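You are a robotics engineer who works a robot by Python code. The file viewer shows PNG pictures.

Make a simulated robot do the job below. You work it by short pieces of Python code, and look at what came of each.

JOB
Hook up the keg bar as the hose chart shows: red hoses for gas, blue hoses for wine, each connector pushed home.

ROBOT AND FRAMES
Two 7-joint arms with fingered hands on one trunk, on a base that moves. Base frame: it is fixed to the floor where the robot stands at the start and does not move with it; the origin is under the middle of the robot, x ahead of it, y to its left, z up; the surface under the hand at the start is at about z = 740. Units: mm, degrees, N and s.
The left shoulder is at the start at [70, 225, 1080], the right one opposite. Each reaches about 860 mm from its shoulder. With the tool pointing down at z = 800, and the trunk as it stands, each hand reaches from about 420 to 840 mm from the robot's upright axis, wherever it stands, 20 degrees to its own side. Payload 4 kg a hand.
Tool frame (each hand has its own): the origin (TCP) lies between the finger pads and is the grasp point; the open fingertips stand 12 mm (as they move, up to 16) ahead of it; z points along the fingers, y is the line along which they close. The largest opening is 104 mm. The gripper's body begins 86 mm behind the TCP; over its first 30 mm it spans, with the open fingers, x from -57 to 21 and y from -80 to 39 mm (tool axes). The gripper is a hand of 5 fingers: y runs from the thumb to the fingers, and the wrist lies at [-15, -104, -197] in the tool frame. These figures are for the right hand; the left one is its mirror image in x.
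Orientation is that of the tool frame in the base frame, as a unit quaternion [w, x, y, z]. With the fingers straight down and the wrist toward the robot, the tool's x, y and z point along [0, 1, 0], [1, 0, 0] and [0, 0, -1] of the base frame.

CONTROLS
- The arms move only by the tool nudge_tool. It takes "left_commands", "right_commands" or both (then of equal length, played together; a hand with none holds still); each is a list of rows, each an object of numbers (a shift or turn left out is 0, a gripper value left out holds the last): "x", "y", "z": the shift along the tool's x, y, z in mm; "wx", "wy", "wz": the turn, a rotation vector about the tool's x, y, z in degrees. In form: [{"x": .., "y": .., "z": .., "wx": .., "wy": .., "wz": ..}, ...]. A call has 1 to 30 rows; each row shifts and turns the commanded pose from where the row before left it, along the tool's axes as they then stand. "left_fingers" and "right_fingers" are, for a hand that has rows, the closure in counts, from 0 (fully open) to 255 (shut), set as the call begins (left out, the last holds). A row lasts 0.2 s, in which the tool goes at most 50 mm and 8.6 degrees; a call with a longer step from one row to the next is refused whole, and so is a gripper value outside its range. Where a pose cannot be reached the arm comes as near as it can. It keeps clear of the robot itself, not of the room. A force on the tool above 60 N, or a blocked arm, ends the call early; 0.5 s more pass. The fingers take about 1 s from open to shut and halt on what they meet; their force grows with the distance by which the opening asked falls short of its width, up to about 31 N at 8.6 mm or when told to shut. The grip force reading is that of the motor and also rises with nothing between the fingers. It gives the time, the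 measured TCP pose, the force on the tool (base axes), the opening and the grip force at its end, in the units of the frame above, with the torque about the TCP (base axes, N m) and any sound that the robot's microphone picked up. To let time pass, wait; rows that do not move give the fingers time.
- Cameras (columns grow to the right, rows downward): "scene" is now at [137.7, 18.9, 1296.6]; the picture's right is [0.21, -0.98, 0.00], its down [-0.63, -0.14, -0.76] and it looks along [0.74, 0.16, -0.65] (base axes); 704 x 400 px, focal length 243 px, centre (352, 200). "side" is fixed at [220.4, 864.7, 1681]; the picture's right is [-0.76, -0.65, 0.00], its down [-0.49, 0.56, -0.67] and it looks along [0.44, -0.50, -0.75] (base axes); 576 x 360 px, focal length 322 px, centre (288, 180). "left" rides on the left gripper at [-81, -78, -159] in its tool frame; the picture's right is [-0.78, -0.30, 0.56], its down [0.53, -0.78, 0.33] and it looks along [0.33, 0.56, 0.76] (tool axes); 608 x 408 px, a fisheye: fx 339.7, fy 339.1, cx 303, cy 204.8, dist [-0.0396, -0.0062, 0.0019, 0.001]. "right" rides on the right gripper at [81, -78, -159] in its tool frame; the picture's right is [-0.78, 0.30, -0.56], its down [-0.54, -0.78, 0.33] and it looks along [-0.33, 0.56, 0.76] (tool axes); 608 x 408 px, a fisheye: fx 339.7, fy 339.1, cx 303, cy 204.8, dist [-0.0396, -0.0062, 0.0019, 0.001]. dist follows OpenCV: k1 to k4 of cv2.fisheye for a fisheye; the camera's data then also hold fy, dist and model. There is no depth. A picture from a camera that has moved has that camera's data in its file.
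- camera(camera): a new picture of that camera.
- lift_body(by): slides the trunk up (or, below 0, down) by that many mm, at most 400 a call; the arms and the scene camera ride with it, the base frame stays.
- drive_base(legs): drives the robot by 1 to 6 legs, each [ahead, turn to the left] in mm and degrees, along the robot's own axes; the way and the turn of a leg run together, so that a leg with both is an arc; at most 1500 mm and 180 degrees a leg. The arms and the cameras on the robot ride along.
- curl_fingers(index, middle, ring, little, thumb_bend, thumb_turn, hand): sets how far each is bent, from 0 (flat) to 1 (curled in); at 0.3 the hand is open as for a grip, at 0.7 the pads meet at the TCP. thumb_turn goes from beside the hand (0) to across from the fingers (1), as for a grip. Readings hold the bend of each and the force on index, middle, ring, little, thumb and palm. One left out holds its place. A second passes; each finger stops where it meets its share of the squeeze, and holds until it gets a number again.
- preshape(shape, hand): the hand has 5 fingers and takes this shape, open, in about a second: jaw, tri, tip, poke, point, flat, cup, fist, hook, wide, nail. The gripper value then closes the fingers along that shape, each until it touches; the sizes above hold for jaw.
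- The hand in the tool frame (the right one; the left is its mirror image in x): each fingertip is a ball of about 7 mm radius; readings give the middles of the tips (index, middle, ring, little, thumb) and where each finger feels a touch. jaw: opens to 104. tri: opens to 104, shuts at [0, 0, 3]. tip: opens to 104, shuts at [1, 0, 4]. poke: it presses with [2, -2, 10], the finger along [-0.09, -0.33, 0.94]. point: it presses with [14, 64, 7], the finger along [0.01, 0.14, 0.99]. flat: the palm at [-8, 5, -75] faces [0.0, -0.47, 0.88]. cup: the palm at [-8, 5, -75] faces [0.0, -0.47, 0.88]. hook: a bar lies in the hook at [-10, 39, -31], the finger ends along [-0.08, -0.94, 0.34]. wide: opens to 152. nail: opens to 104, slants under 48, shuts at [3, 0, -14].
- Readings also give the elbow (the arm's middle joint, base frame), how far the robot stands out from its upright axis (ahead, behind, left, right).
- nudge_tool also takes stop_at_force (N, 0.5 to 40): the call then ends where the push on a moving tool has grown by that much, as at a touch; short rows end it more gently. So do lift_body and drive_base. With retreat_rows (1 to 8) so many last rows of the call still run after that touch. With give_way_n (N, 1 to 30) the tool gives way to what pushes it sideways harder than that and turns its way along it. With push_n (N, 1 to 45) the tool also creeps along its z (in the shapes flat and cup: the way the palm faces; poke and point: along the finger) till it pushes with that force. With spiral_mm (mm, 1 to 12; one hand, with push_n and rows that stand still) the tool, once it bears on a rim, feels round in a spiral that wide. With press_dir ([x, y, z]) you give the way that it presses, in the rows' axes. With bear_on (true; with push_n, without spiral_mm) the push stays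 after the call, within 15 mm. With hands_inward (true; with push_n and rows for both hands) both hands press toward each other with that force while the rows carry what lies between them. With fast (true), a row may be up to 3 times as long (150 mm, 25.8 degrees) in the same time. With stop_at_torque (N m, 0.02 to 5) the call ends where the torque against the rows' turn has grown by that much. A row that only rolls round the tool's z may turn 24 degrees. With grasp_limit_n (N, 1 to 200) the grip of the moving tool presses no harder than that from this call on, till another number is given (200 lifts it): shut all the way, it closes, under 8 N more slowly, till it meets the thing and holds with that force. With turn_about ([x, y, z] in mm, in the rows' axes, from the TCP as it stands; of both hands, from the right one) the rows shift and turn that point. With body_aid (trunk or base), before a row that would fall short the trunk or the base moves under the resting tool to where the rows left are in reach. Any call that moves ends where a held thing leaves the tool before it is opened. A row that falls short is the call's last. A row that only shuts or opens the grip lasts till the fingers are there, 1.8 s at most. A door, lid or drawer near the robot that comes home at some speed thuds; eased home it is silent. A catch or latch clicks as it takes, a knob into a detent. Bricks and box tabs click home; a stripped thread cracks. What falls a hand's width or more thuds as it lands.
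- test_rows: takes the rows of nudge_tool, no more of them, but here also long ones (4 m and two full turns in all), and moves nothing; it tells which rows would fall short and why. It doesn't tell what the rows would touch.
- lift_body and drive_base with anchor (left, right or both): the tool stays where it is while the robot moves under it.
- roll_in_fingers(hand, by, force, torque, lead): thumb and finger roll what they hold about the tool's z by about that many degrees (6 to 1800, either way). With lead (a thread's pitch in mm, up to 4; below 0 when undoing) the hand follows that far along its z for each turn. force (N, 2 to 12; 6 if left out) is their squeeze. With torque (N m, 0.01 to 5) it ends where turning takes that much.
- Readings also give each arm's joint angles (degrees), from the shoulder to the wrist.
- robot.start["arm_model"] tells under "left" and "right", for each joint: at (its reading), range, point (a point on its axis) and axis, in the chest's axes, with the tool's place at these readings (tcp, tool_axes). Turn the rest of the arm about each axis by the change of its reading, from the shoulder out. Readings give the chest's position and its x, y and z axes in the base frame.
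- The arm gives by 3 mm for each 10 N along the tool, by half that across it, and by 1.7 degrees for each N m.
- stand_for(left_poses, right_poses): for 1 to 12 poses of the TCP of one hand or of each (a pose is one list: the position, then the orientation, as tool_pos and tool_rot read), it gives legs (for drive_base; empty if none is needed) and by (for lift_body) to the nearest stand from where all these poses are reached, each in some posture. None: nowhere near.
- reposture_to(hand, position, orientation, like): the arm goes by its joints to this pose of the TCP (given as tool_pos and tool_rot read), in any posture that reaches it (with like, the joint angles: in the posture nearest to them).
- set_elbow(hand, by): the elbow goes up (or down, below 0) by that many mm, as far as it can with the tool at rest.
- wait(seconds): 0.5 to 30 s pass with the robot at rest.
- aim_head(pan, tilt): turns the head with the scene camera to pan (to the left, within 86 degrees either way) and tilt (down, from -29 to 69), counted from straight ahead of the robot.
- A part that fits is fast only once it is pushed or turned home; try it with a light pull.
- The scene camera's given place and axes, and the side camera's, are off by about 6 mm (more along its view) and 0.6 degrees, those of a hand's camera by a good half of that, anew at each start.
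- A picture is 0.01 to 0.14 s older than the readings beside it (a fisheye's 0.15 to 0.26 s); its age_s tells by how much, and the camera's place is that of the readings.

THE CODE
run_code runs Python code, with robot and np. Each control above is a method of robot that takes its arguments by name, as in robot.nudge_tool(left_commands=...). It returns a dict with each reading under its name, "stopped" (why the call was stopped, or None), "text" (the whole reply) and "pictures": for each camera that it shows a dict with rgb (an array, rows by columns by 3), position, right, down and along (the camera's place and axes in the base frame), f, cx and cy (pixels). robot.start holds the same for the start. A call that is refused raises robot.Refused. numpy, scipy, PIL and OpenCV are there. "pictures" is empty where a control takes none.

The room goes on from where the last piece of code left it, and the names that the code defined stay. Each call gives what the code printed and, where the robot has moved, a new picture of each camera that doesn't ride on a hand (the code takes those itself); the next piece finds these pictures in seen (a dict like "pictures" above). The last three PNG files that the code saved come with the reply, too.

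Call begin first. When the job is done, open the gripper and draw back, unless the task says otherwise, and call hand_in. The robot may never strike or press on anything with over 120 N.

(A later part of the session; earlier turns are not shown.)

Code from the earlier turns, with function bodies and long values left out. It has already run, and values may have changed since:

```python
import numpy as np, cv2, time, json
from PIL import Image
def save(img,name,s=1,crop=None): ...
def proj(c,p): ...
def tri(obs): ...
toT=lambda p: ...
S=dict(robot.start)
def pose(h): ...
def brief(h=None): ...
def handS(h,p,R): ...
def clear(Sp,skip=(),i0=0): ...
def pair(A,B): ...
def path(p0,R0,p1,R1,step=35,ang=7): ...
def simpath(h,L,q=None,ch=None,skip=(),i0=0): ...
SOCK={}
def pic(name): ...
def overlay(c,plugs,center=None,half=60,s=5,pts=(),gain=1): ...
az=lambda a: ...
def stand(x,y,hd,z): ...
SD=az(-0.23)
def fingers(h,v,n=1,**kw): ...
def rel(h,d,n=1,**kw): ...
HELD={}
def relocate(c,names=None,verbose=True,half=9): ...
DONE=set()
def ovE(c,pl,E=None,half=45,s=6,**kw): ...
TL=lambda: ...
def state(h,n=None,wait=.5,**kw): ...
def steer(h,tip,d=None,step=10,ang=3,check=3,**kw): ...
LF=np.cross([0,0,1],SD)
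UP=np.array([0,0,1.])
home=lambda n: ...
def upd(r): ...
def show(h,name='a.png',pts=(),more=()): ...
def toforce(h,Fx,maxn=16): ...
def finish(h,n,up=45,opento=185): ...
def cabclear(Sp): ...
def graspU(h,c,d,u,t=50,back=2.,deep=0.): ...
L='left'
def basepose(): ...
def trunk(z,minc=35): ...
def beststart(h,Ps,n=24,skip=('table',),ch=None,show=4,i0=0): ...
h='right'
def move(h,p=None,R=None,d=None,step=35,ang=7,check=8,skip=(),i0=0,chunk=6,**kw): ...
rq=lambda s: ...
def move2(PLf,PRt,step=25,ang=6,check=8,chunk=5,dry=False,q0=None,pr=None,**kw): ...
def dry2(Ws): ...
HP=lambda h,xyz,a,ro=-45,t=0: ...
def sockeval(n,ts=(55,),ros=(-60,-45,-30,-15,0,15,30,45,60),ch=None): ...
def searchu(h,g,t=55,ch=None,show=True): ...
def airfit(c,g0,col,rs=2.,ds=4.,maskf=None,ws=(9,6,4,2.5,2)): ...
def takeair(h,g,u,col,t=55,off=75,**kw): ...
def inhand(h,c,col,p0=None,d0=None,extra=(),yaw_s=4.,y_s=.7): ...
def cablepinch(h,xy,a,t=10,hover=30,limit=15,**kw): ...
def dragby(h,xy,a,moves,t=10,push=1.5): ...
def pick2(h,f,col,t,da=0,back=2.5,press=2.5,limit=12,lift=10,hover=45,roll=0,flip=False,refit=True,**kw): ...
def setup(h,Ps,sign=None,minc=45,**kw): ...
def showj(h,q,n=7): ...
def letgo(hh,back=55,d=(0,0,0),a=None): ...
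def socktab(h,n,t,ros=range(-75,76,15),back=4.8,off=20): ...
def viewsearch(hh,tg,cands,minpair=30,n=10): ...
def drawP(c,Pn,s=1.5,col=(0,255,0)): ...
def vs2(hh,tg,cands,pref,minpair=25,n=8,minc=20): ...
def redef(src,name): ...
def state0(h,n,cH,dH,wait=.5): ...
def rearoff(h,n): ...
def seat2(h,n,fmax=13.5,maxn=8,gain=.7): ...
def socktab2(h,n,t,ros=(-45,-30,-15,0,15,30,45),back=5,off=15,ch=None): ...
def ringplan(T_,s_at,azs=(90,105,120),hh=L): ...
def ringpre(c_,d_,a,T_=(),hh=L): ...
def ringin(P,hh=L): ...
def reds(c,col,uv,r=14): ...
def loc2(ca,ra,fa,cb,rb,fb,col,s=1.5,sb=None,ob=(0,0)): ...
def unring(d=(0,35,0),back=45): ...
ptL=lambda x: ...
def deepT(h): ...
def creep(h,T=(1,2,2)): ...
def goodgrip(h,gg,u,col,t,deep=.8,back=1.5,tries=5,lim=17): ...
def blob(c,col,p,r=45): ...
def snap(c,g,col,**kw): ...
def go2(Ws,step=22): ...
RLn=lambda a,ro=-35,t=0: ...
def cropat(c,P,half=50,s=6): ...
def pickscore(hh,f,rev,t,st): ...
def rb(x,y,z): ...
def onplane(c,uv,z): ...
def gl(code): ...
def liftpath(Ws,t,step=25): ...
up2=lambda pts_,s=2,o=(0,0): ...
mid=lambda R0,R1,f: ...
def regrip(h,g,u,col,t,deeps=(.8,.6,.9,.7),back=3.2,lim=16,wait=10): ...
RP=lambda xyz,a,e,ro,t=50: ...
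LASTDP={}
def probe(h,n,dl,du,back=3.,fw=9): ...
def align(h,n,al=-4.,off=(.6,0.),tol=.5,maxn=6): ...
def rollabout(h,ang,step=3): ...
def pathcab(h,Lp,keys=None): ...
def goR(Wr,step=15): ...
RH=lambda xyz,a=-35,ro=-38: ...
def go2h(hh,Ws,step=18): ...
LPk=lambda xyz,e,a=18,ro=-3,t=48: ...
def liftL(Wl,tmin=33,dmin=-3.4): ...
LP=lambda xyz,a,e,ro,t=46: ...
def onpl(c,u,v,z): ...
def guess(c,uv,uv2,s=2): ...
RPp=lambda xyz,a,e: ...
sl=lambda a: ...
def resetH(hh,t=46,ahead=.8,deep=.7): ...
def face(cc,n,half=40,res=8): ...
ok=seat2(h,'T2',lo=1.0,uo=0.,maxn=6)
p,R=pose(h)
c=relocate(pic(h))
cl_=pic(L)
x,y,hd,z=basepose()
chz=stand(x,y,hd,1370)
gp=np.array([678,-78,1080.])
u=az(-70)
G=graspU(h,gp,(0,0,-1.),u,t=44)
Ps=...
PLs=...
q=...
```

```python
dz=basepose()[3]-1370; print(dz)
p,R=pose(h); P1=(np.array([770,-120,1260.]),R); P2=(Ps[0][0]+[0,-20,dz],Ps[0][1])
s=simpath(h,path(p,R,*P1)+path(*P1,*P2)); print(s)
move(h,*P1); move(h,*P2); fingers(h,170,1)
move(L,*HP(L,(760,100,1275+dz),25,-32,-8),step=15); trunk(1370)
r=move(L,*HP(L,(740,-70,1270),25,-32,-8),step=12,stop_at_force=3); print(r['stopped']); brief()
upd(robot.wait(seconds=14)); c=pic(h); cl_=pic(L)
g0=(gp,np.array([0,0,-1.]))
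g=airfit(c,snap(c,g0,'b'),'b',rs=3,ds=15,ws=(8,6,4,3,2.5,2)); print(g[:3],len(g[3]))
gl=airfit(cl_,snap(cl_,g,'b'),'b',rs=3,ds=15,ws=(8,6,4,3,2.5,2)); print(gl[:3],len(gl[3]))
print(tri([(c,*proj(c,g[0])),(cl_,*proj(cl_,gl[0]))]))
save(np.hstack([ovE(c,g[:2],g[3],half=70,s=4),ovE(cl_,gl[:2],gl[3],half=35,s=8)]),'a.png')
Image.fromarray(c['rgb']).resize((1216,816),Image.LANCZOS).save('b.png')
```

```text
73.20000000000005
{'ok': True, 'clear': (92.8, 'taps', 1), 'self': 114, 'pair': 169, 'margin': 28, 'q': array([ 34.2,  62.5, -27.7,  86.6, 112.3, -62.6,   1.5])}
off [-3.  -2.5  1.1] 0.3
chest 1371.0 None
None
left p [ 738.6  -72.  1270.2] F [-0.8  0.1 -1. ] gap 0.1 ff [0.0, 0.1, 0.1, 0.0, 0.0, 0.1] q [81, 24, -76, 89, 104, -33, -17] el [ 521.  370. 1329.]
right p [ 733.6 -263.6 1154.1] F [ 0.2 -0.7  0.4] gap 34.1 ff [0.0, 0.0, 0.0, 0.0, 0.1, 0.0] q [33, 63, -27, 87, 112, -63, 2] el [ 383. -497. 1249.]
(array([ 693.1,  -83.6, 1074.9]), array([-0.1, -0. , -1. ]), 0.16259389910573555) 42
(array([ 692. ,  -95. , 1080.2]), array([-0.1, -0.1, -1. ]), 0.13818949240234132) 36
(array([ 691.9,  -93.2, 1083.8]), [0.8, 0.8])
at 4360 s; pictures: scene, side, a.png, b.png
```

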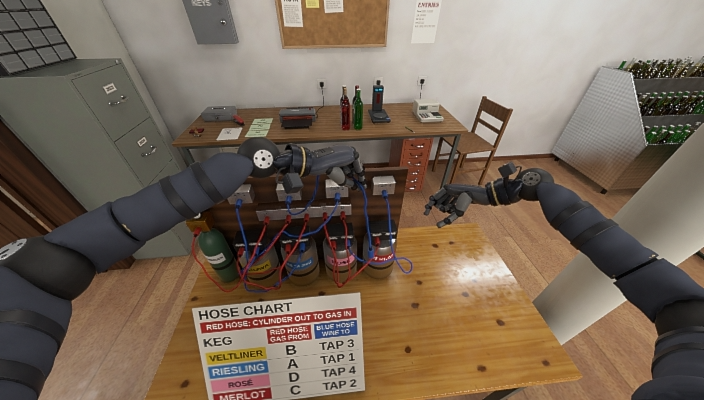

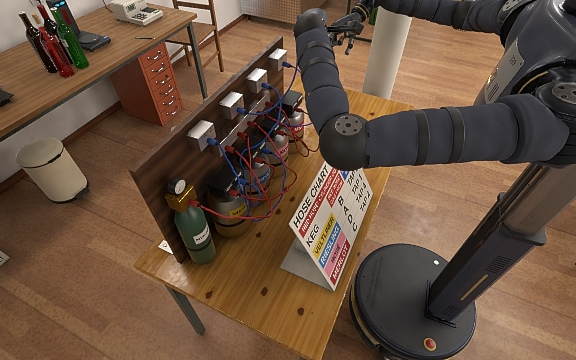

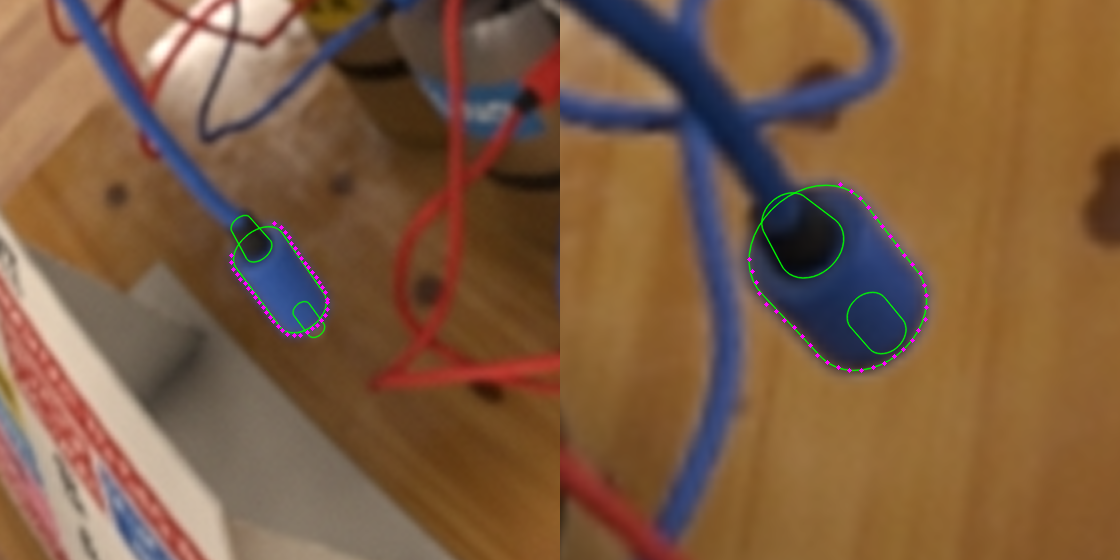

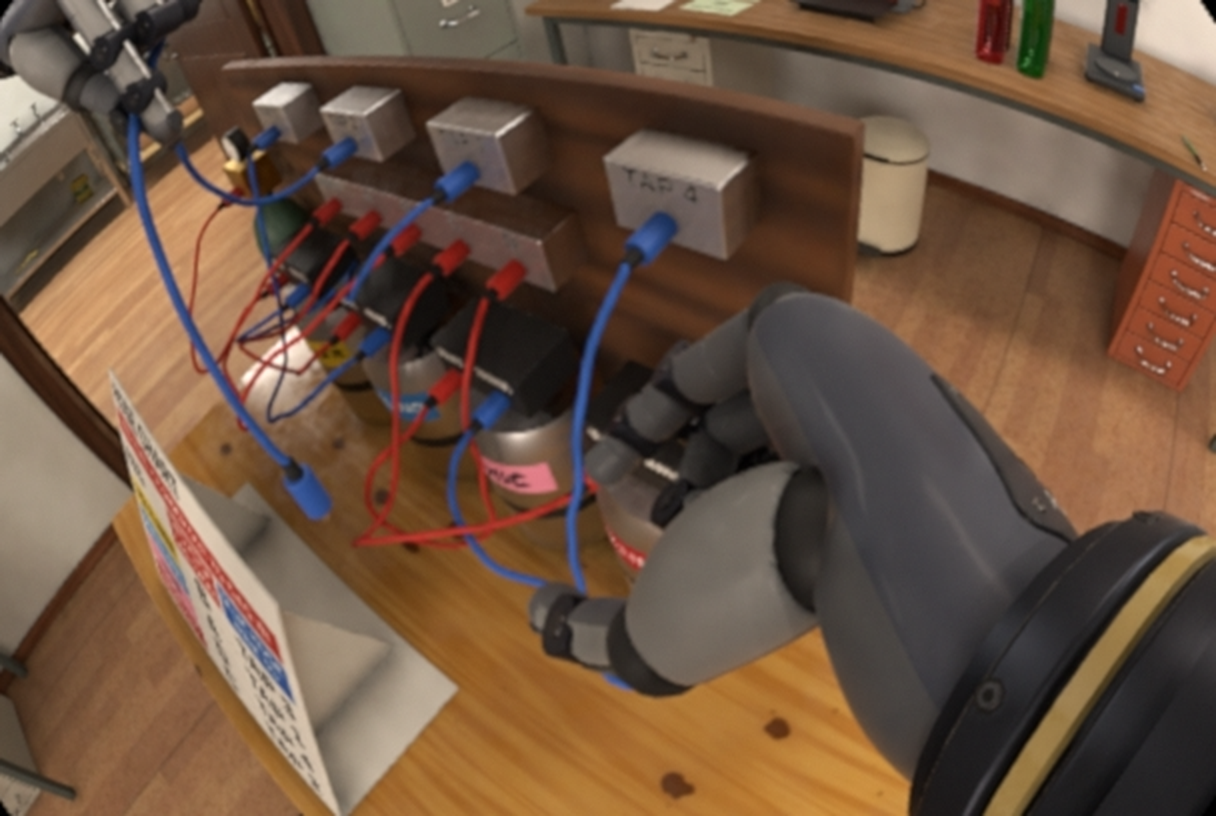

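```python
g=(np.array([691.9,-93.2,1083.8]),(g[1]+gl[1])/np.linalg.norm(g[1]+gl[1]))
try:
    ok=takeair(h,g,u,'b',42,off=55,deep=.3,back=4,tries=1,lim=16); print(ok)
except Exception as e: print('EXC',e)
brief()
```

```text
near [ 693.5  -93.9 1083.5] [-0.1 -0.  -1. ] 0.12 45
tri [ 693.6  -94.  1083.7] [0.1, 0.1] shift [ 0.1 -0.   0.1]
   0.28 51 {'t': 40.6, 'yaw': 0.7, 'ahead': 1.2, 'deep': 1.5, 'y': -2.0}
   0.25 51 {'t': 40.9, 'yaw': 0.7, 'ahead': 3.3, 'deep': 0.3, 'y': -1.4}
inhand n 33 rms 0.39 b 0.42 t 41.2 yaw 0.2 ahead 4.3 deep 0.8 az -151.0 el -84.0 gap 11.0
right t 4370.8 gap 11.0 [10.7, 0.0, 0.0, 0.1, 10.8, 0.0] tips [[2.2, 11.1, 4.5], [-8.4, -3.4, -58.1], [-0.1, -14.1, 3.1]] touch [[1.6, 7.1, 4.1], None, None, None, [0.9, -8.7, 3.2]]
   creep [(-0.29, np.float64(0.4), np.float64(3.7), 10.9, 14.2, 30), (-0.48, np.float64(0.6), np.float64(4.9), 10.0, 14.7, 29), (-0.05, np.float64(0.5), np.float64(4.1), 10.0, 14.8, 31)]
   d0 0.09 drift 0.24
True
left p [ 737.   -72.  1269.6] F [ 0.3 -0.4  0.9] gap 0.1 ff [0.0, 0.0, 0.0, 0.0, 0.0, 0.0] q [81, 24, -76, 89, 104, -33, -17] el [ 521.  370. 1329.]
right p [ 695.2  -95.8 1089.2] F [-0.2 -0.3  0.1] gap 10.0 ff [14.8, 0.0, 0.1, 0.0, 14.6, 0.1] q [34, 51, -41, 102, 89, -50, 28] el [ 412. -455. 1200.]
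at 4376 s; pictures: scene, side, a.png
```

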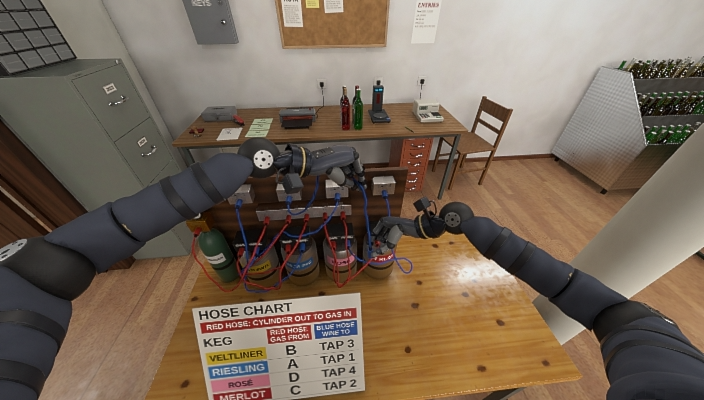

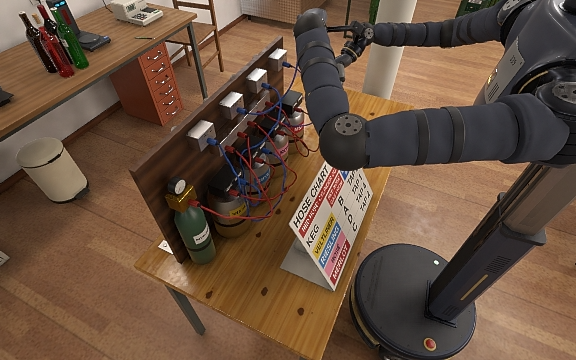

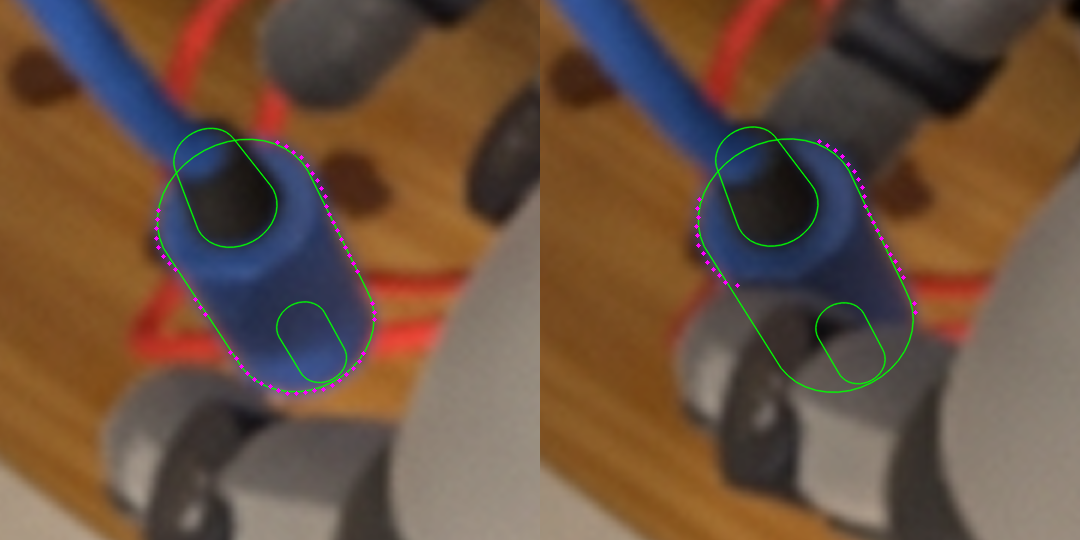

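```python
Ws=[(HP(L,(735,-100,1215),28,-32,-8),RP((705,-165,1070),10,-65,-55,42)),
    (HP(L,(730,-125,1150),35,-32,-8),RP((745,-235,1040),10,-35,-50,42)),
    (HP(L,(735,-140,1095),42,-32,-8),RP((785,-238,995),0,-8,-47,42)),
    (HP(L,(740,-140,1075),45,-32,-8),RP((803,-216,984),0,0,-45,42)),
    (HP(L,(745,-140,1065),45,-32,-8),RP((830,-193,961),0,0,-45,42))]
dry2(Ws)
for a,b in Ws: print(min(cabclear(handS(L,*a)).values()),min(cabclear(handS(h,*b)).values()),round(np.linalg.norm(a[0]+a[1][:,0]*35+[0,0,20]-(870,130,1118))))
```

```text
True (96.6, 'plugs', 7, 'right') pair 84 {'left': 44, 'right': 43} {'left': [79, 21, -84, 89, 93, -24, -7], 'right': [27, 50, -28, 87, 114, -61, -37]} dist 158
True (96.2, 'plugs', 7, 'right') pair 84 {'left': 40, 'right': 42} {'left': [71, 17, -85, 90, 56, -21, 24], 'right': [20, 45, -15, 73, 122, -68, -82]} dist 155
True (70.7, 'heads', 2, 'right') pair 81 {'left': 35, 'right': 39} {'left': [57, 12, -77, 87, 34, -26, 32], 'right': [14, 33, -4, 65, 125, -63, -119]} dist 147
True (51.4, 'heads', 2, 'right') pair 62 {'left': 34, 'right': 40} {'left': [53, 11, -74, 85, 27, -27, 34], 'right': [17, 28, -3, 60, 124, -65, -130]} dist 132
True (20.8, 'heads', 2, 'right') pair 60 {'left': 33, 'right': 36} {'left': [52, 10, -75, 83, 28, -25, 34], 'right': [25, 24, -6, 48, 122, -66, -136]} dist 141
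(159, 0) (55, 7) 265
(112, 0) (59, 0) 266
(71, 0) (42, 0) 271
(56, 0) (18, 2) 270
(47, 0) (11, 3) 269
at 4376 s; pictures: none, as the robot has not moved
```

```python
LASTDP.clear()
for a_,b_ in Ws[:4]:
    move2(a_,b_,step=15,ang=5); c0=HELD[h]['c'].copy(); d0=HELD[h]['d'].copy(); H=state(h,wait=0); print('   ',toT(S['right_force']),S['right_finger forces'][0],S['right_finger_gap'])
    if H['rms']>.5: H['c']=c0; H['d']=d0; print('   fit ignored')
    if S['right_finger_gap']<4: print('lost'); break
c=relocate(pic(h),half=14); Image.fromarray(c['rgb']).resize((1216,816),Image.LANCZOS).save('a.png')
cl_=pic(L); Image.fromarray(cl_['rgb']).resize((1216,816),Image.LANCZOS).save('b.png'); print(proj(c,SOCK['W4']),proj(cl_,SOCK['W4']))
```

```text
L [ 736. -100. 1216.] [80, 21, -84, 89, 95, -24, -9] 0.1 R [ 705. -166. 1076.] [26, 49, -27, 88, 113, -62, -37] 9.9
inhand n 30 rms 0.34 b 0.23 t 40.6 yaw 0.8 ahead 4.6 deep 0.5 az 8.6 el -63.3 gap 9.9
    [ 0.6 -0.3  0. ] 14.5 9.9
L [ 730. -123. 1149.] [71, 17, -85, 90, 56, -21, 24] 0.1 R [ 743. -238. 1043.] [20, 44, -14, 72, 122, -68, -82] 9.9
inhand n 28 rms 0.45 b 0.32 t 42.6 yaw 1.3 ahead 4.6 deep 0.6 az 11.8 el -34.1 gap 9.9
    [-0.3  0.3 -0.6] 14.4 9.9
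L [ 736. -140. 1096.] [57, 12, -76, 87, 34, -26, 32] 0.1 R [ 778. -240.  998.] [14, 32, -2, 66, 123, -63, -117] 9.9
inhand n 33 rms 0.21 b 0.11 t 43.0 yaw 0.4 ahead 4.3 deep 0.7 az 0.9 el -8.6 gap 9.9
    [ 0.5 -0.4  0.4] 14.3 9.9
L [ 741. -140. 1077.] [52, 11, -74, 85, 28, -26, 33] 0.1 R [ 798. -219.  986.] [18, 27, -2, 60, 122, -66, -130] 9.9
inhand n 34 rms 0.17 b -0.12 t 41.7 yaw 0.6 ahead 3.4 deep 1.0 az -0.1 el 0.9 gap 9.9
    [-0.1  1.3 -0.3] 14.5 9.9
reloc right ['W4'] [ 0.3 -0.3  1.9] [ 0. -1. -0.] rms 0.02
[260.3 286.9] [333.6 289.2]
at 4384 s; pictures: scene, side, a.png, b.png
```

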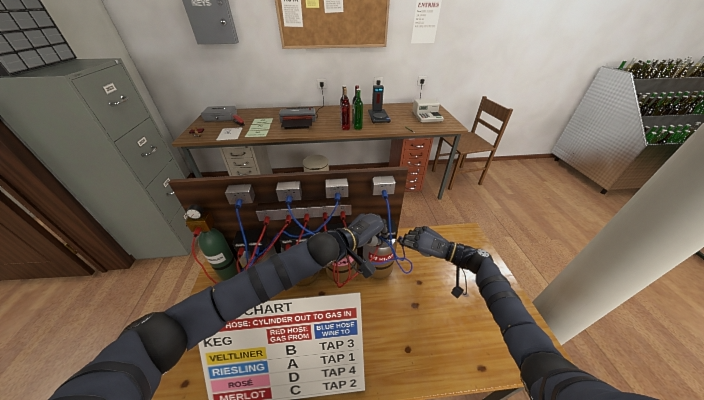

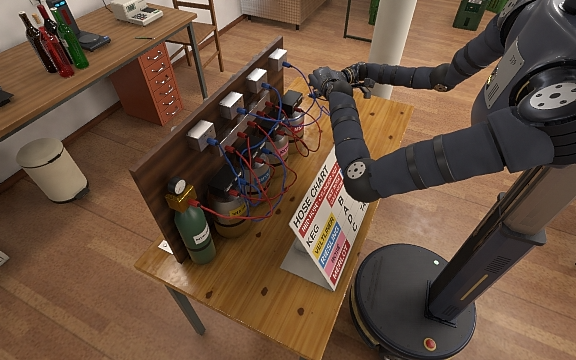

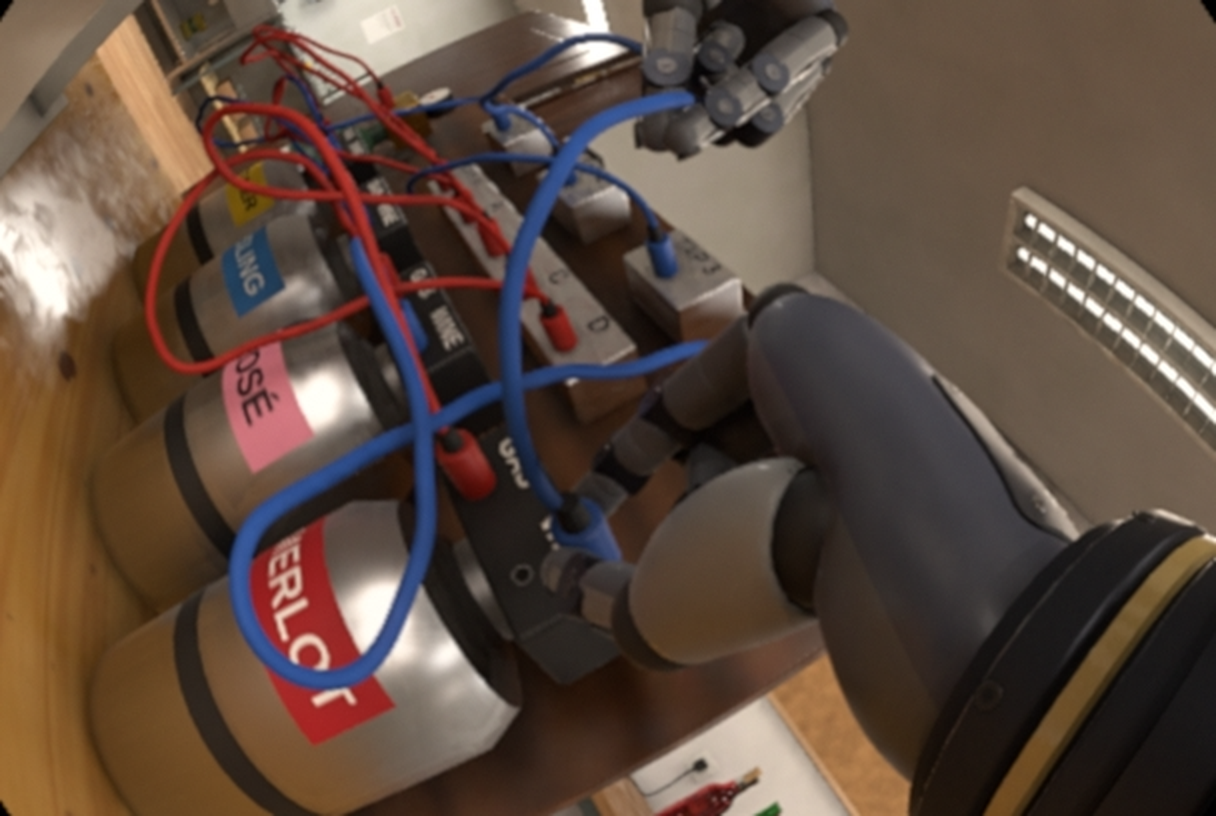

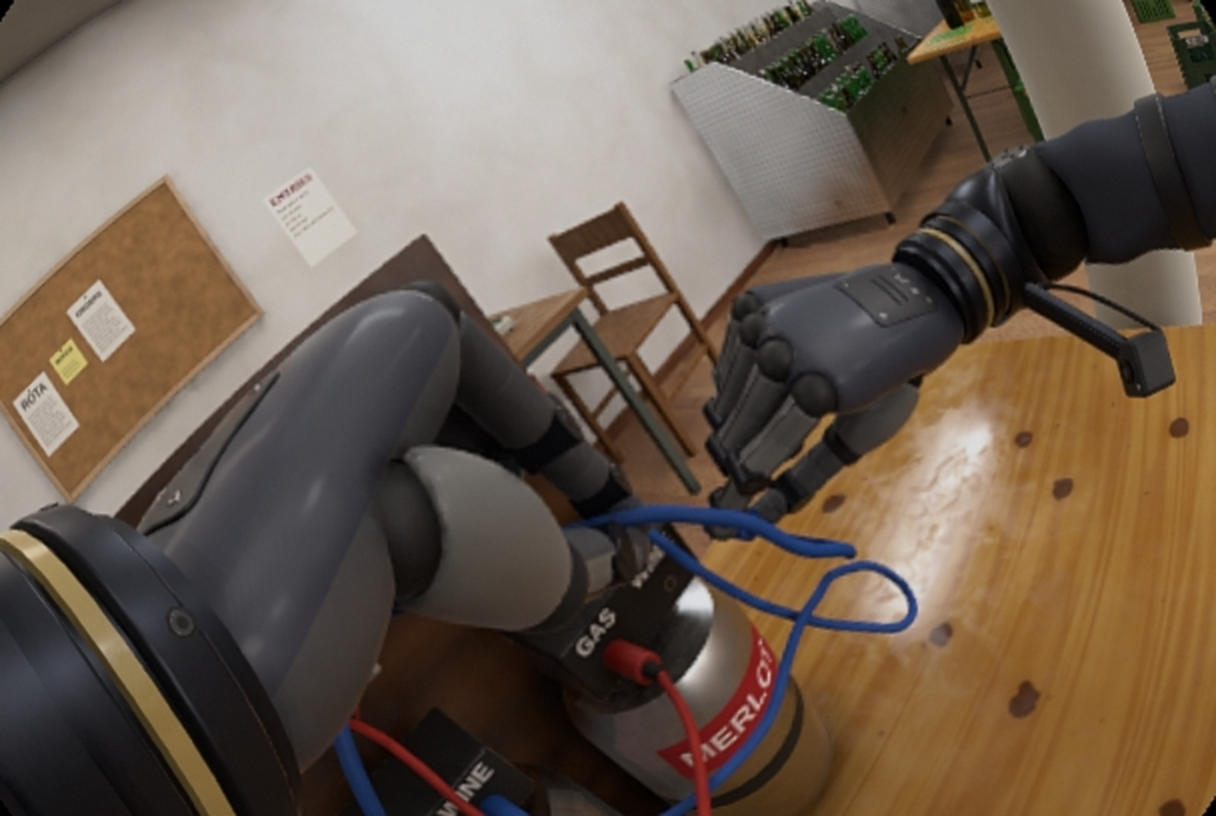

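```python
uu=np.array([0,-.707,.707]); LASTDP[h]=np.r_[c['dp'][:3],0,0,0]
H=state(h,'W4'); steer(h,SOCK['W4']-SD*15+uu*28,SD); H=state(h,'W4')
ds=[]
for i in range(2):
    c=relocate(pic(h),half=12)
    if c.get('used'): ds.append(c['dp'][:3])
save(overlay(c,[(H['p'],H['dw'])],half=70,s=6,pts=[SOCK['W4']]),'b.png')
if ds:
    LASTDP[h]=np.r_[np.mean(ds,0),0,0,0]
    move(L,*Ws[4][0],step=10)
    H=state(h,'W4'); steer(h,SOCK['W4']-SD*8+LF*.8+UP*.3,SD); H=state(h,'W4')
    print(align(h,'W4',off=(.8,.3),tol=.6,maxn=4)); H=state(h,'W4',wait=0)
    r=rel(h,SD*13,13,stop_at_force=4); print((r['stopped'] or '')[:20]); H=state(h,'W4'); print(pose(h)[0]); show(h)
```

```text
inhand n 34 rms 0.20 b -0.08 t 41.3 yaw 0.1 ahead 3.6 deep 1.0 az -0.7 el 0.7 gap 9.9
   tip-sock: along -18.3 left -25.3 up 25.8 reloc [ 0.3 -0.3  1.7] ['W4'] F [-0.6 -0.4 -0.8] ff 14.5
inhand n 34 rms 0.37 b 0.15 t 41.4 yaw 0.4 ahead 3.2 deep 0.9 az 0.4 el 0.1 gap 9.9
   tip-sock: along -14.7 left -18.7 up 21.0 reloc [ 0.3 -0.3  1.9] None F [ 0.1 -0.3  0.9] ff 14.5
at 4386 s; pictures: scene, side, b.png
```

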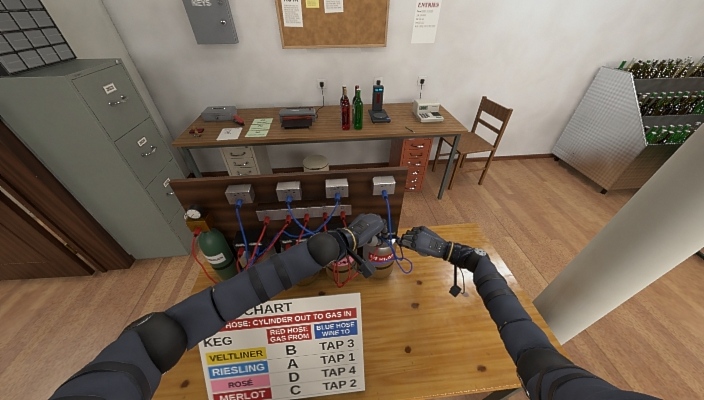

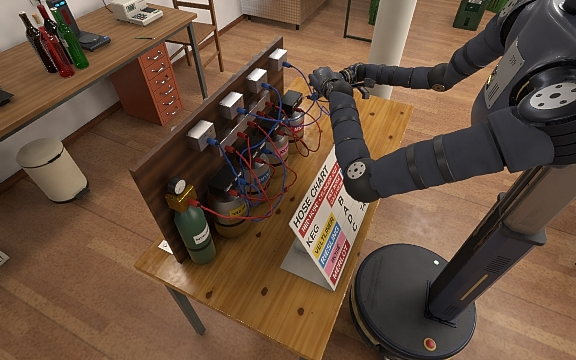

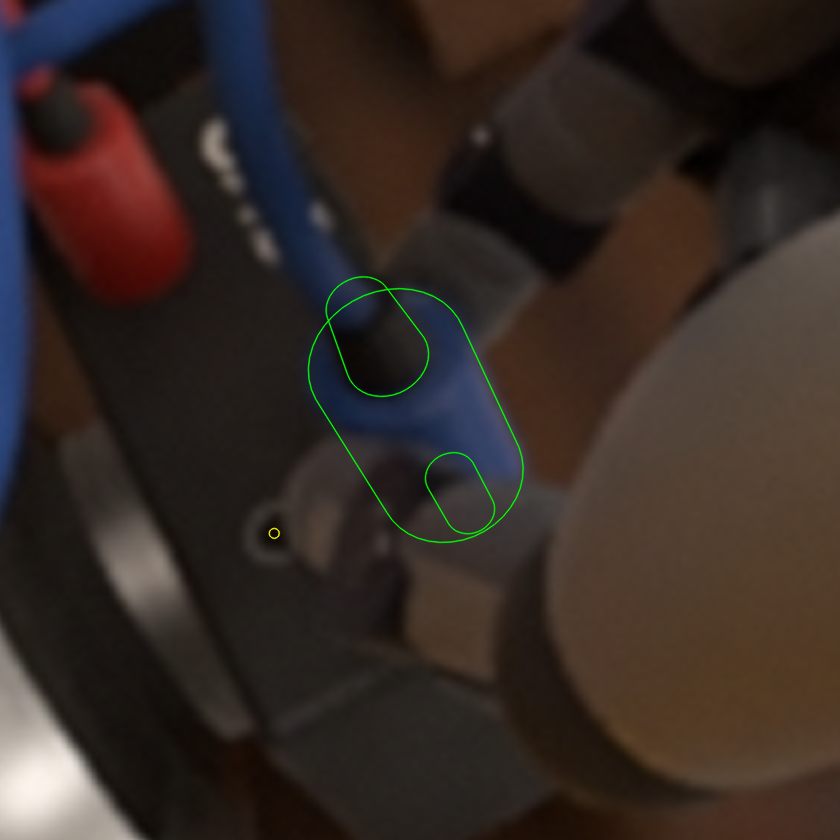

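```python
LASTDP[h]=np.array([.3,-.3,1.8,0,0,0])
move(L,*Ws[4][0],step=10)
H=state(h,'W4'); steer(h,SOCK['W4']-SD*8+LF*.8+UP*.3,SD); H=state(h,'W4')
print(align(h,'W4',off=(.8,.3),tol=.6,maxn=4)); H=state(h,'W4',wait=0)
r=rel(h,SD*13,13,stop_at_force=4); print((r['stopped'] or '')[:20]); H=state(h,'W4'); print(pose(h)[0]); show(h)
c=pic(h); Image.fromarray(c['rgb']).resize((1216,816),Image.LANCZOS).save('b.png')
```

```text
inhand n 34 rms 0.38 b 0.01 t 41.2 yaw 1.6 ahead 2.9 deep 1.0 az 1.1 el 1.1 gap 9.9
   tip-sock: along -15.1 left -18.6 up 21.4 reloc [ 0.3 -0.3  1.8] None F [-0.  -0.8  0.4] ff 14.6
inhand n 33 rms 0.23 b 0.14 t 42.5 yaw 1.8 ahead 3.0 deep 0.9 az 0.6 el -0.9 gap 9.9
   tip-sock: along -7.5 left 1.5 up -1.7 reloc [ 0.3 -0.3  1.8] None F [ 0.6 -0.3 -0.5] ff 14.6
inhand n 34 rms 0.40 b 0.16 t 41.6 yaw 0.8 ahead 3.1 deep 0.8 az -0.7 el -1.0 gap 9.9
   tip-sock: along -5.3 left 0.7 up -1.0 reloc [ 0.3 -0.3  1.8] None F [-1.2  0.4  0.7] ff 14.6
inhand n 35 rms 0.39 b 0.01 t 42.3 yaw 2.3 ahead 2.6 deep 0.9 az 0.8 el -0.4 gap 9.9
   tip-sock: along -4.9 left 1.5 up 1.8 reloc [ 0.3 -0.3  1.8] None F [ 0.4 -0.5 -0.4] ff 14.7
inhand n 34 rms 0.40 b 0.10 t 41.5 yaw 0.8 ahead 3.0 deep 0.9 az -0.9 el -0.9 gap 9.9
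   tip-sock: along -2.7 left -0.2 up 1.2 reloc [ 0.3 -0.3  1.8] None F [-0.3 -0.6 -0.4] ff 14.6
inhand n 34 rms 0.39 b 0.06 t 41.3 yaw 0.4 ahead 3.2 deep 0.9 az -1.2 el -1.1 gap 9.9
   tip-sock: along -3.3 left 0.5 up -1.2 reloc [ 0.3 -0.3  1.8] None F [-0.4 -0.2 -0.2] ff 14.5
False
inhand n 34 rms 0.42 b 0.11 t 41.8 yaw 1.0 ahead 3.1 deep 0.9 az -0.5 el -1.0 gap 9.9
   tip-sock: along -3.4 left 0.8 up -1.1 reloc [ 0.3 -0.3  1.8] None F [-0.4 -0.2 -0.2] ff 14.5
stopped in row 7 (ri
inhand n 33 rms 0.39 b 0.14 t 43.3 yaw 0.5 ahead 3.3 deep 0.5 az 0.3 el -2.4 gap 10.0
   tip-sock: along -0.7 left 1.9 up -2.2 reloc [ 0.3 -0.3  1.8] None F [-2.1  0.9 -0.1] ff 15.0
[ 817.3 -193.4  959.9]
at 4396 s; pictures: scene, side, a.png, b.png
```

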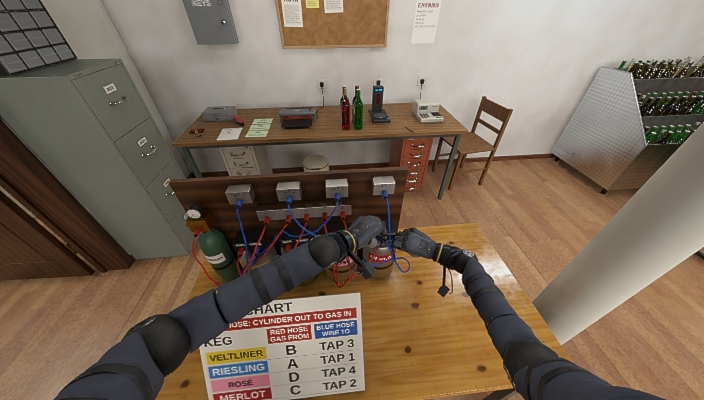

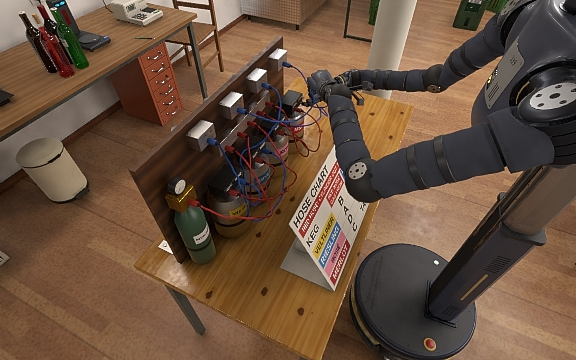

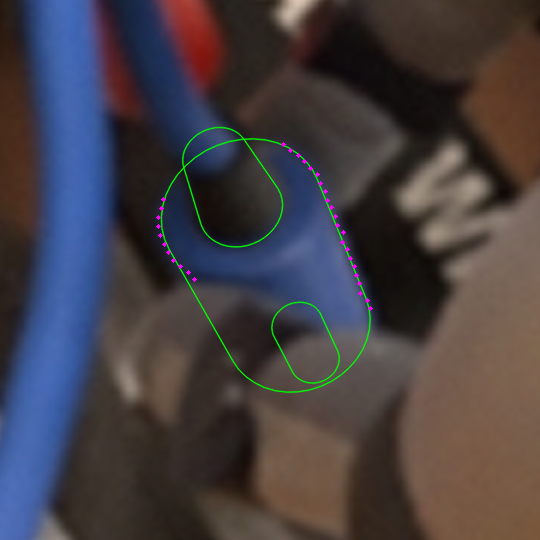

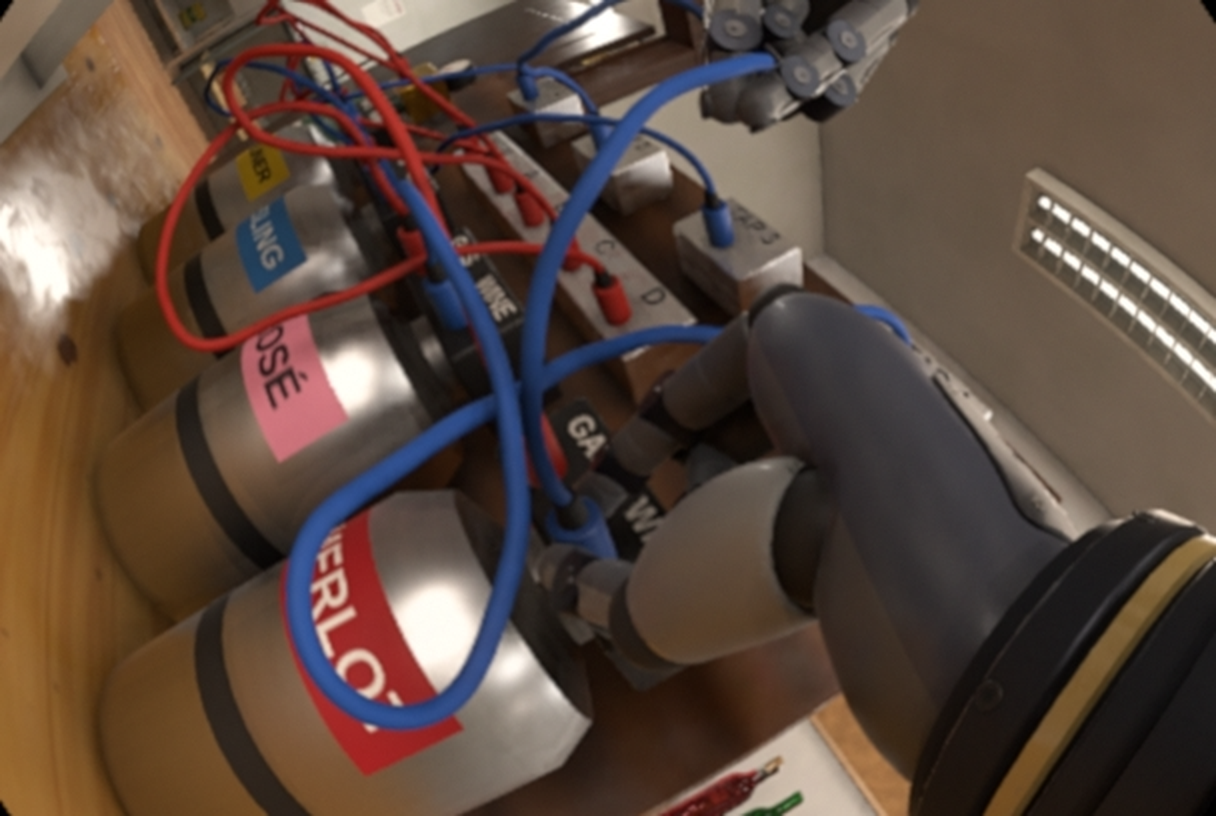

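```python
rel(h,-SD*5,2); H=state(h,'W4'); e=H['tip']-SOCK['W4']
rel(h,-LF*(e@LF-.5)*.6-UP*(e[2]-.4)*.55,2); H=state(h,'W4'); e=H['tip']-SOCK['W4']
if abs(e[2]-.4)>.9 or abs(e@LF-.5)>.9:
    rel(h,-LF*(e@LF-.5)*.5-UP*(e[2]-.4)*.45,2); H=state(h,'W4')
r=rel(h,SD*13,13,stop_at_force=4); print((r['stopped'] or '')[:20]); H=state(h,'W4'); print(pose(h)[0],rearoff(h,'W4')); show(h)
```

```text
inhand n 32 rms 0.26 b 0.18 t 43.2 yaw 0.8 ahead 3.7 deep 1.1 az 0.4 el -2.1 gap 10.0
   tip-sock: along -4.5 left 0.7 up -1.8 reloc [ 0.3 -0.3  1.8] None F [0.4 0.2 1.1] ff 15.8
inhand n 33 rms 0.25 b 0.13 t 41.9 yaw -1.0 ahead 3.9 deep 1.0 az -1.8 el -2.5 gap 10.0
   tip-sock: along -5.6 left -0.3 up -0.5 reloc [ 0.3 -0.3  1.8] None F [ 0.4 -0.5  0. ] ff 15.7
inhand n 32 rms 0.23 b 0.15 t 42.9 yaw 0.9 ahead 3.6 deep 1.0 az 0.2 el -1.8 gap 10.0
   tip-sock: along -5.7 left 0.6 up 0.1 reloc [ 0.3 -0.3  1.8] None F [-0.4 -0.4 -0.2] ff 15.7
stopped in row 9 (ri
inhand n 34 rms 0.45 b 0.11 t 39.9 yaw 2.0 ahead 3.9 deep 1.1 az -1.1 el 1.1 gap 10.1
   tip-sock: along 1.6 left -0.3 up 1.4 reloc [ 0.3 -0.3  1.8] None F [-1.2 -0.7  0.8] ff 16.1
[ 817.4 -193.3  961.8] (np.float64(0.18839109342898175), np.float64(0.7899046484631072), np.float64(1.6002032665122243))
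at 4402 s; pictures: scene, side, a.png
```

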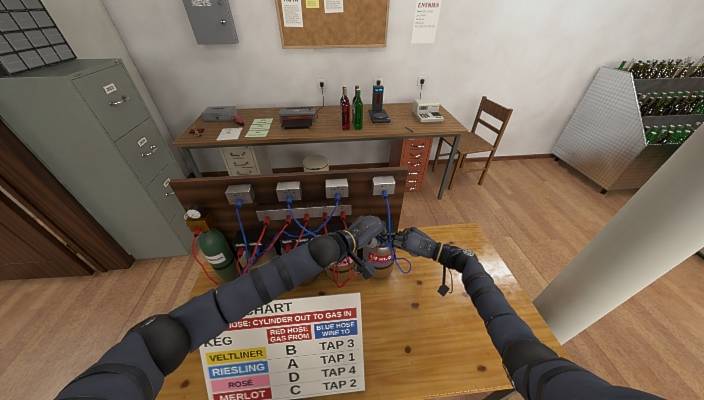

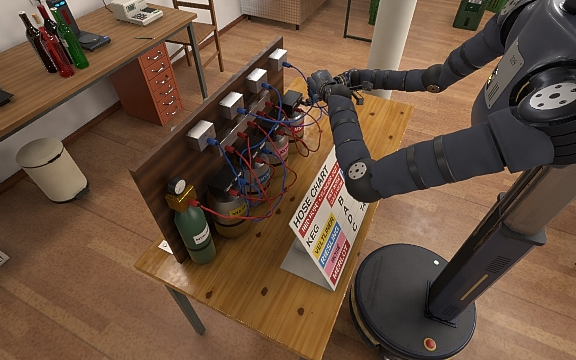

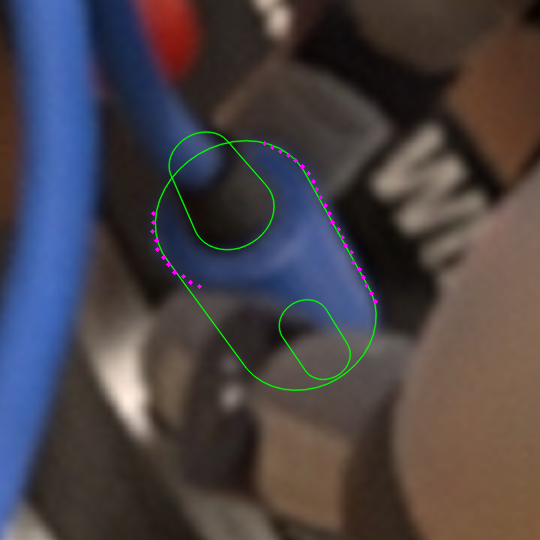

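```python
def trypoint(hh,n,tl,tu,backoff=5):
    rel(hh,-SD*backoff,2)
    for k in range(4):
        es=[state(hh,n,wait=.5 if i==0 else 0)['tip']-SOCK[n] for i in range(2)]; e=np.mean(es,0)
        if abs(e@LF-tl)<.6 and abs(e[2]-tu)<.6: break
        rel(hh,-LF*(e@LF-tl)*.55-UP*(e[2]-tu)*.5,2)
    x0=pose(hh)[0][0]; r=rel(hh,SD*13,13,stop_at_force=4); print('>>',(r['stopped'] or 'no stop')[:18],'from',round(x0,1)); H=state(hh,n); print('>> at',pose(hh)[0],np.round(rearoff(hh,n),1))
trypoint(h,'W4',1.6,.9); show(h)
```

```text
inhand n 33 rms 0.26 b 0.08 t 40.7 yaw 2.1 ahead 3.9 deep 1.0 az -0.4 el 0.6 gap 10.1
   tip-sock: along -3.2 left 1.2 up 1.5 reloc [ 0.3 -0.3  1.8] None F [-0.9  0.1  0.5] ff 15.7
inhand n 34 rms 0.40 b 0.00 t 40.6 yaw 2.5 ahead 3.8 deep 1.0 az -0.3 el 0.9 gap 10.1
   tip-sock: along -3.4 left 1.3 up 1.7 reloc [ 0.3 -0.3  1.8] None F [-0.9  0.1  0.5] ff 15.7
inhand n 32 rms 0.31 b 0.19 t 43.0 yaw 2.7 ahead 4.1 deep 0.7 az 1.6 el -0.6 gap 10.1
   tip-sock: along -3.2 left 2.7 up 0.2 reloc [ 0.3 -0.3  1.8] None F [ 0.1  0.5 -0.2] ff 15.6
inhand n 33 rms 0.38 b 0.04 t 42.4 yaw 2.5 ahead 4.0 deep 0.7 az 1.1 el -0.3 gap 10.1
   tip-sock: along -3.4 left 2.6 up 0.4 reloc [ 0.3 -0.3  1.8] None F [ 0.1  0.5 -0.2] ff 15.6
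inhand n 32 rms 0.32 b 0.19 t 41.9 yaw 1.5 ahead 4.5 deep 0.6 az -0.1 el -0.7 gap 10.1
   tip-sock: along -2.2 left 1.1 up -0.0 reloc [ 0.3 -0.3  1.8] None F [ 1.  -0.2 -0.6] ff 15.4
inhand n 33 rms 0.37 b 0.18 t 42.3 yaw 2.2 ahead 4.3 deep 0.6 az 0.7 el -0.5 gap 10.1
   tip-sock: along -2.4 left 1.5 up 0.1 reloc [ 0.3 -0.3  1.8] None F [ 1.  -0.2 -0.6] ff 15.4
inhand n 32 rms 0.36 b 0.14 t 41.9 yaw 1.9 ahead 4.3 deep 0.6 az 0.2 el -0.4 gap 10.1
   tip-sock: along -3.1 left 1.1 up 1.1 reloc [ 0.3 -0.3  1.8] None F [-0.4 -0.7  0.6] ff 15.5
inhand n 33 rms 0.35 b 0.09 t 42.6 yaw 2.6 ahead 4.0 deep 0.7 az 1.2 el -0.4 gap 10.1
   tip-sock: along -3.4 left 1.4 up 1.2 reloc [ 0.3 -0.3  1.8] None F [-0.4 -0.7  0.6] ff 15.5
>> stopped in row 9 ( from 813.0
inhand n 35 rms 0.34 b 0.19 t 40.9 yaw 0.6 ahead 3.0 deep 1.0 az -1.4 el -0.6 gap 10.1
   tip-sock: along 1.4 left -0.3 up 1.2 reloc [ 0.3 -0.3  1.8] None F [-1.5  0.6  0.3] ff 16.1
>> at [ 818.5 -194.1  963. ] [0.4 1.6 1.4]
at 4410 s; pictures: scene, side, a.png
```

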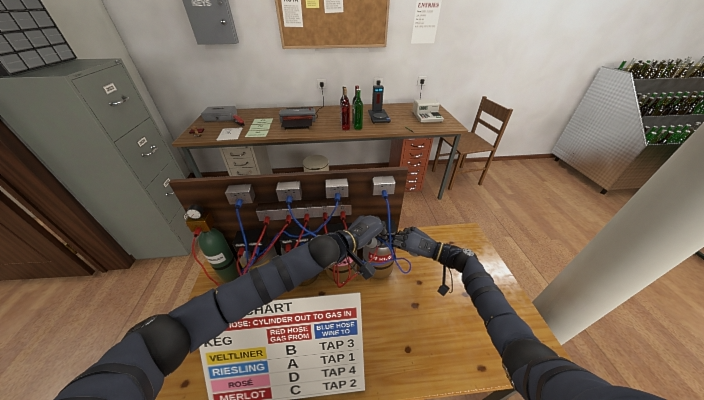

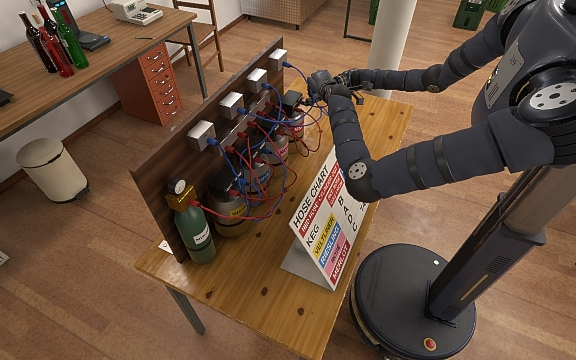

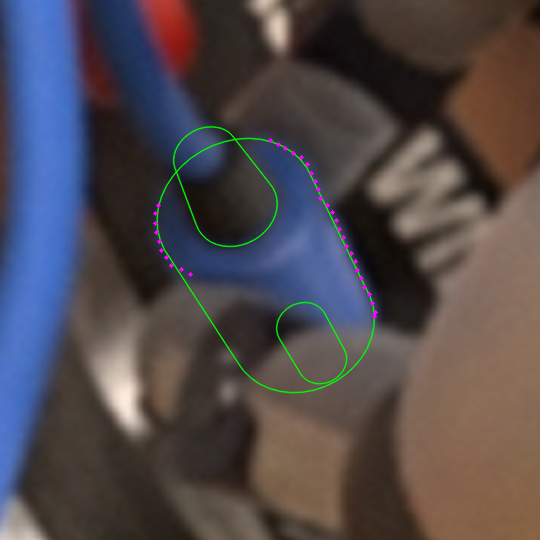

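```python
ok=seat2(h,'W4',lo=.1,uo=.8,maxn=5); print('snapped',ok,pose(h)[0]); show(h)
```

```text
rear left 0.3 up 0.8 depth 1.4 fw 3.5
inhand n 36 rms 0.33 b 0.15 t 40.6 yaw 1.7 ahead 2.8 deep 1.2 az -0.6 el 0.4 gap 10.4
   tip-sock: along 1.9 left 0.7 up 1.0 reloc [ 0.3 -0.3  1.8] None F [-5.3  0.6  1.5] ff 16.8
   rear left 0.9 up -0.0 depth 1.9 fw 3.5
inhand n 36 rms 0.25 b 0.02 t 38.5 yaw 0.4 ahead 2.7 deep 0.9 az -3.0 el 0.9 gap 10.5
   tip-sock: along 3.1 left 0.6 up 1.1 reloc [ 0.3 -0.3  1.8] None F [-8.4  0.7  1.3] ff 17.4
   rear left 2.2 up -0.3 depth 3.1 fw 2.7
  >> 4413.9 ['heard: snap']
inhand n 36 rms 0.33 b 0.11 t 40.0 yaw 1.6 ahead 2.5 deep 1.2 az -0.9 el 0.7 gap 10.3
   tip-sock: along 6.9 left -0.3 up 1.8 reloc [ 0.3 -0.3  1.8] None F [-7.6  1.5  2.3] ff 17.9
snapped True [ 825.5 -193.7  963.1]
at 4414 s; pictures: scene, side, a.png
```

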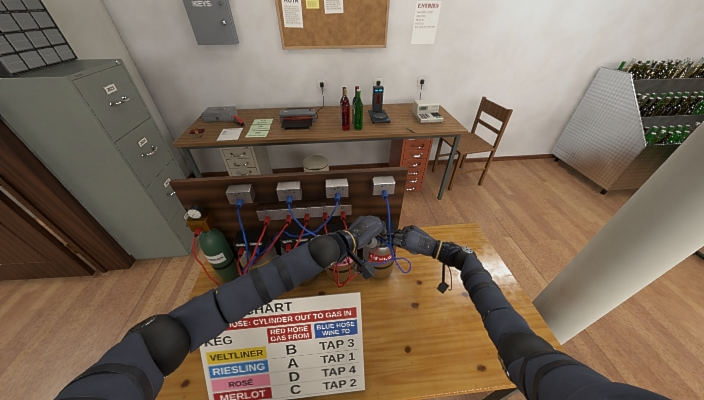

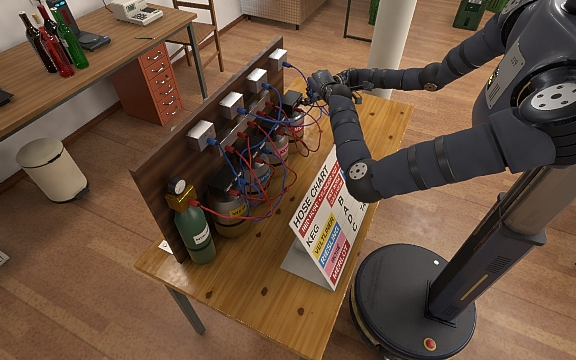

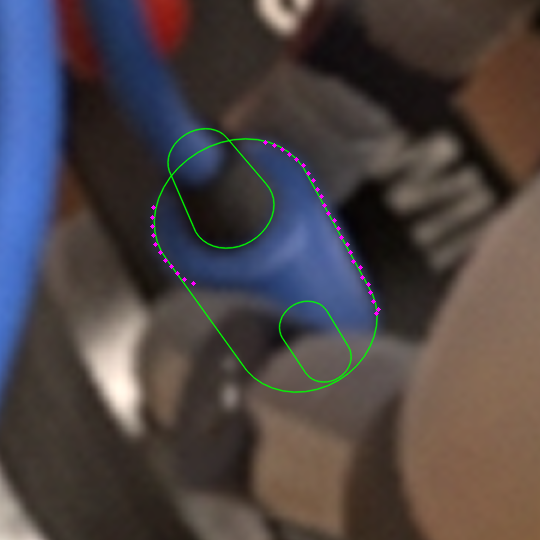

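```python
F=toforce(h,3.2); H=state(h,'W4'); dep=(H['tip']-SOCK['W4'])@SD; print('pull test',F,round(dep,1))
if F@SD>1.8 and dep>5:
    toforce(h,0); fingers(h,195,4); upd(robot.wait(seconds=.5)); DONE.add('W4'); HELD.pop(h,None)
    r=rel(h,-SD*18+uu*45,5,stop_at_force=3); print(r['stopped'])
    r=rel(h,-SD*10+np.array([0,-50,40.]),4,stop_at_force=3); print(r['stopped'])
print(len(DONE))
upd(robot.wait(seconds=.7)); c=relocate(pic(h)); Image.fromarray(c['rgb']).resize((1216,816),Image.LANCZOS).save('a.png'); save(overlay(c,[home('W4')],half=50,s=8),'b.png')
```

```text
inhand n 34 rms 0.30 b 0.32 t 43.8 yaw 2.3 ahead 2.9 deep 0.7 az 1.8 el -1.5 gap 10.3
   tip-sock: along 6.4 left 0.8 up 1.2 reloc [ 0.3 -0.3  1.8] None F [ 3.6  1.  -0.3] ff 15.1
pull test [3.5 1.3 0.1] 6.4
None
None
18
at 4426 s; pictures: scene, side, a.png, b.png
```

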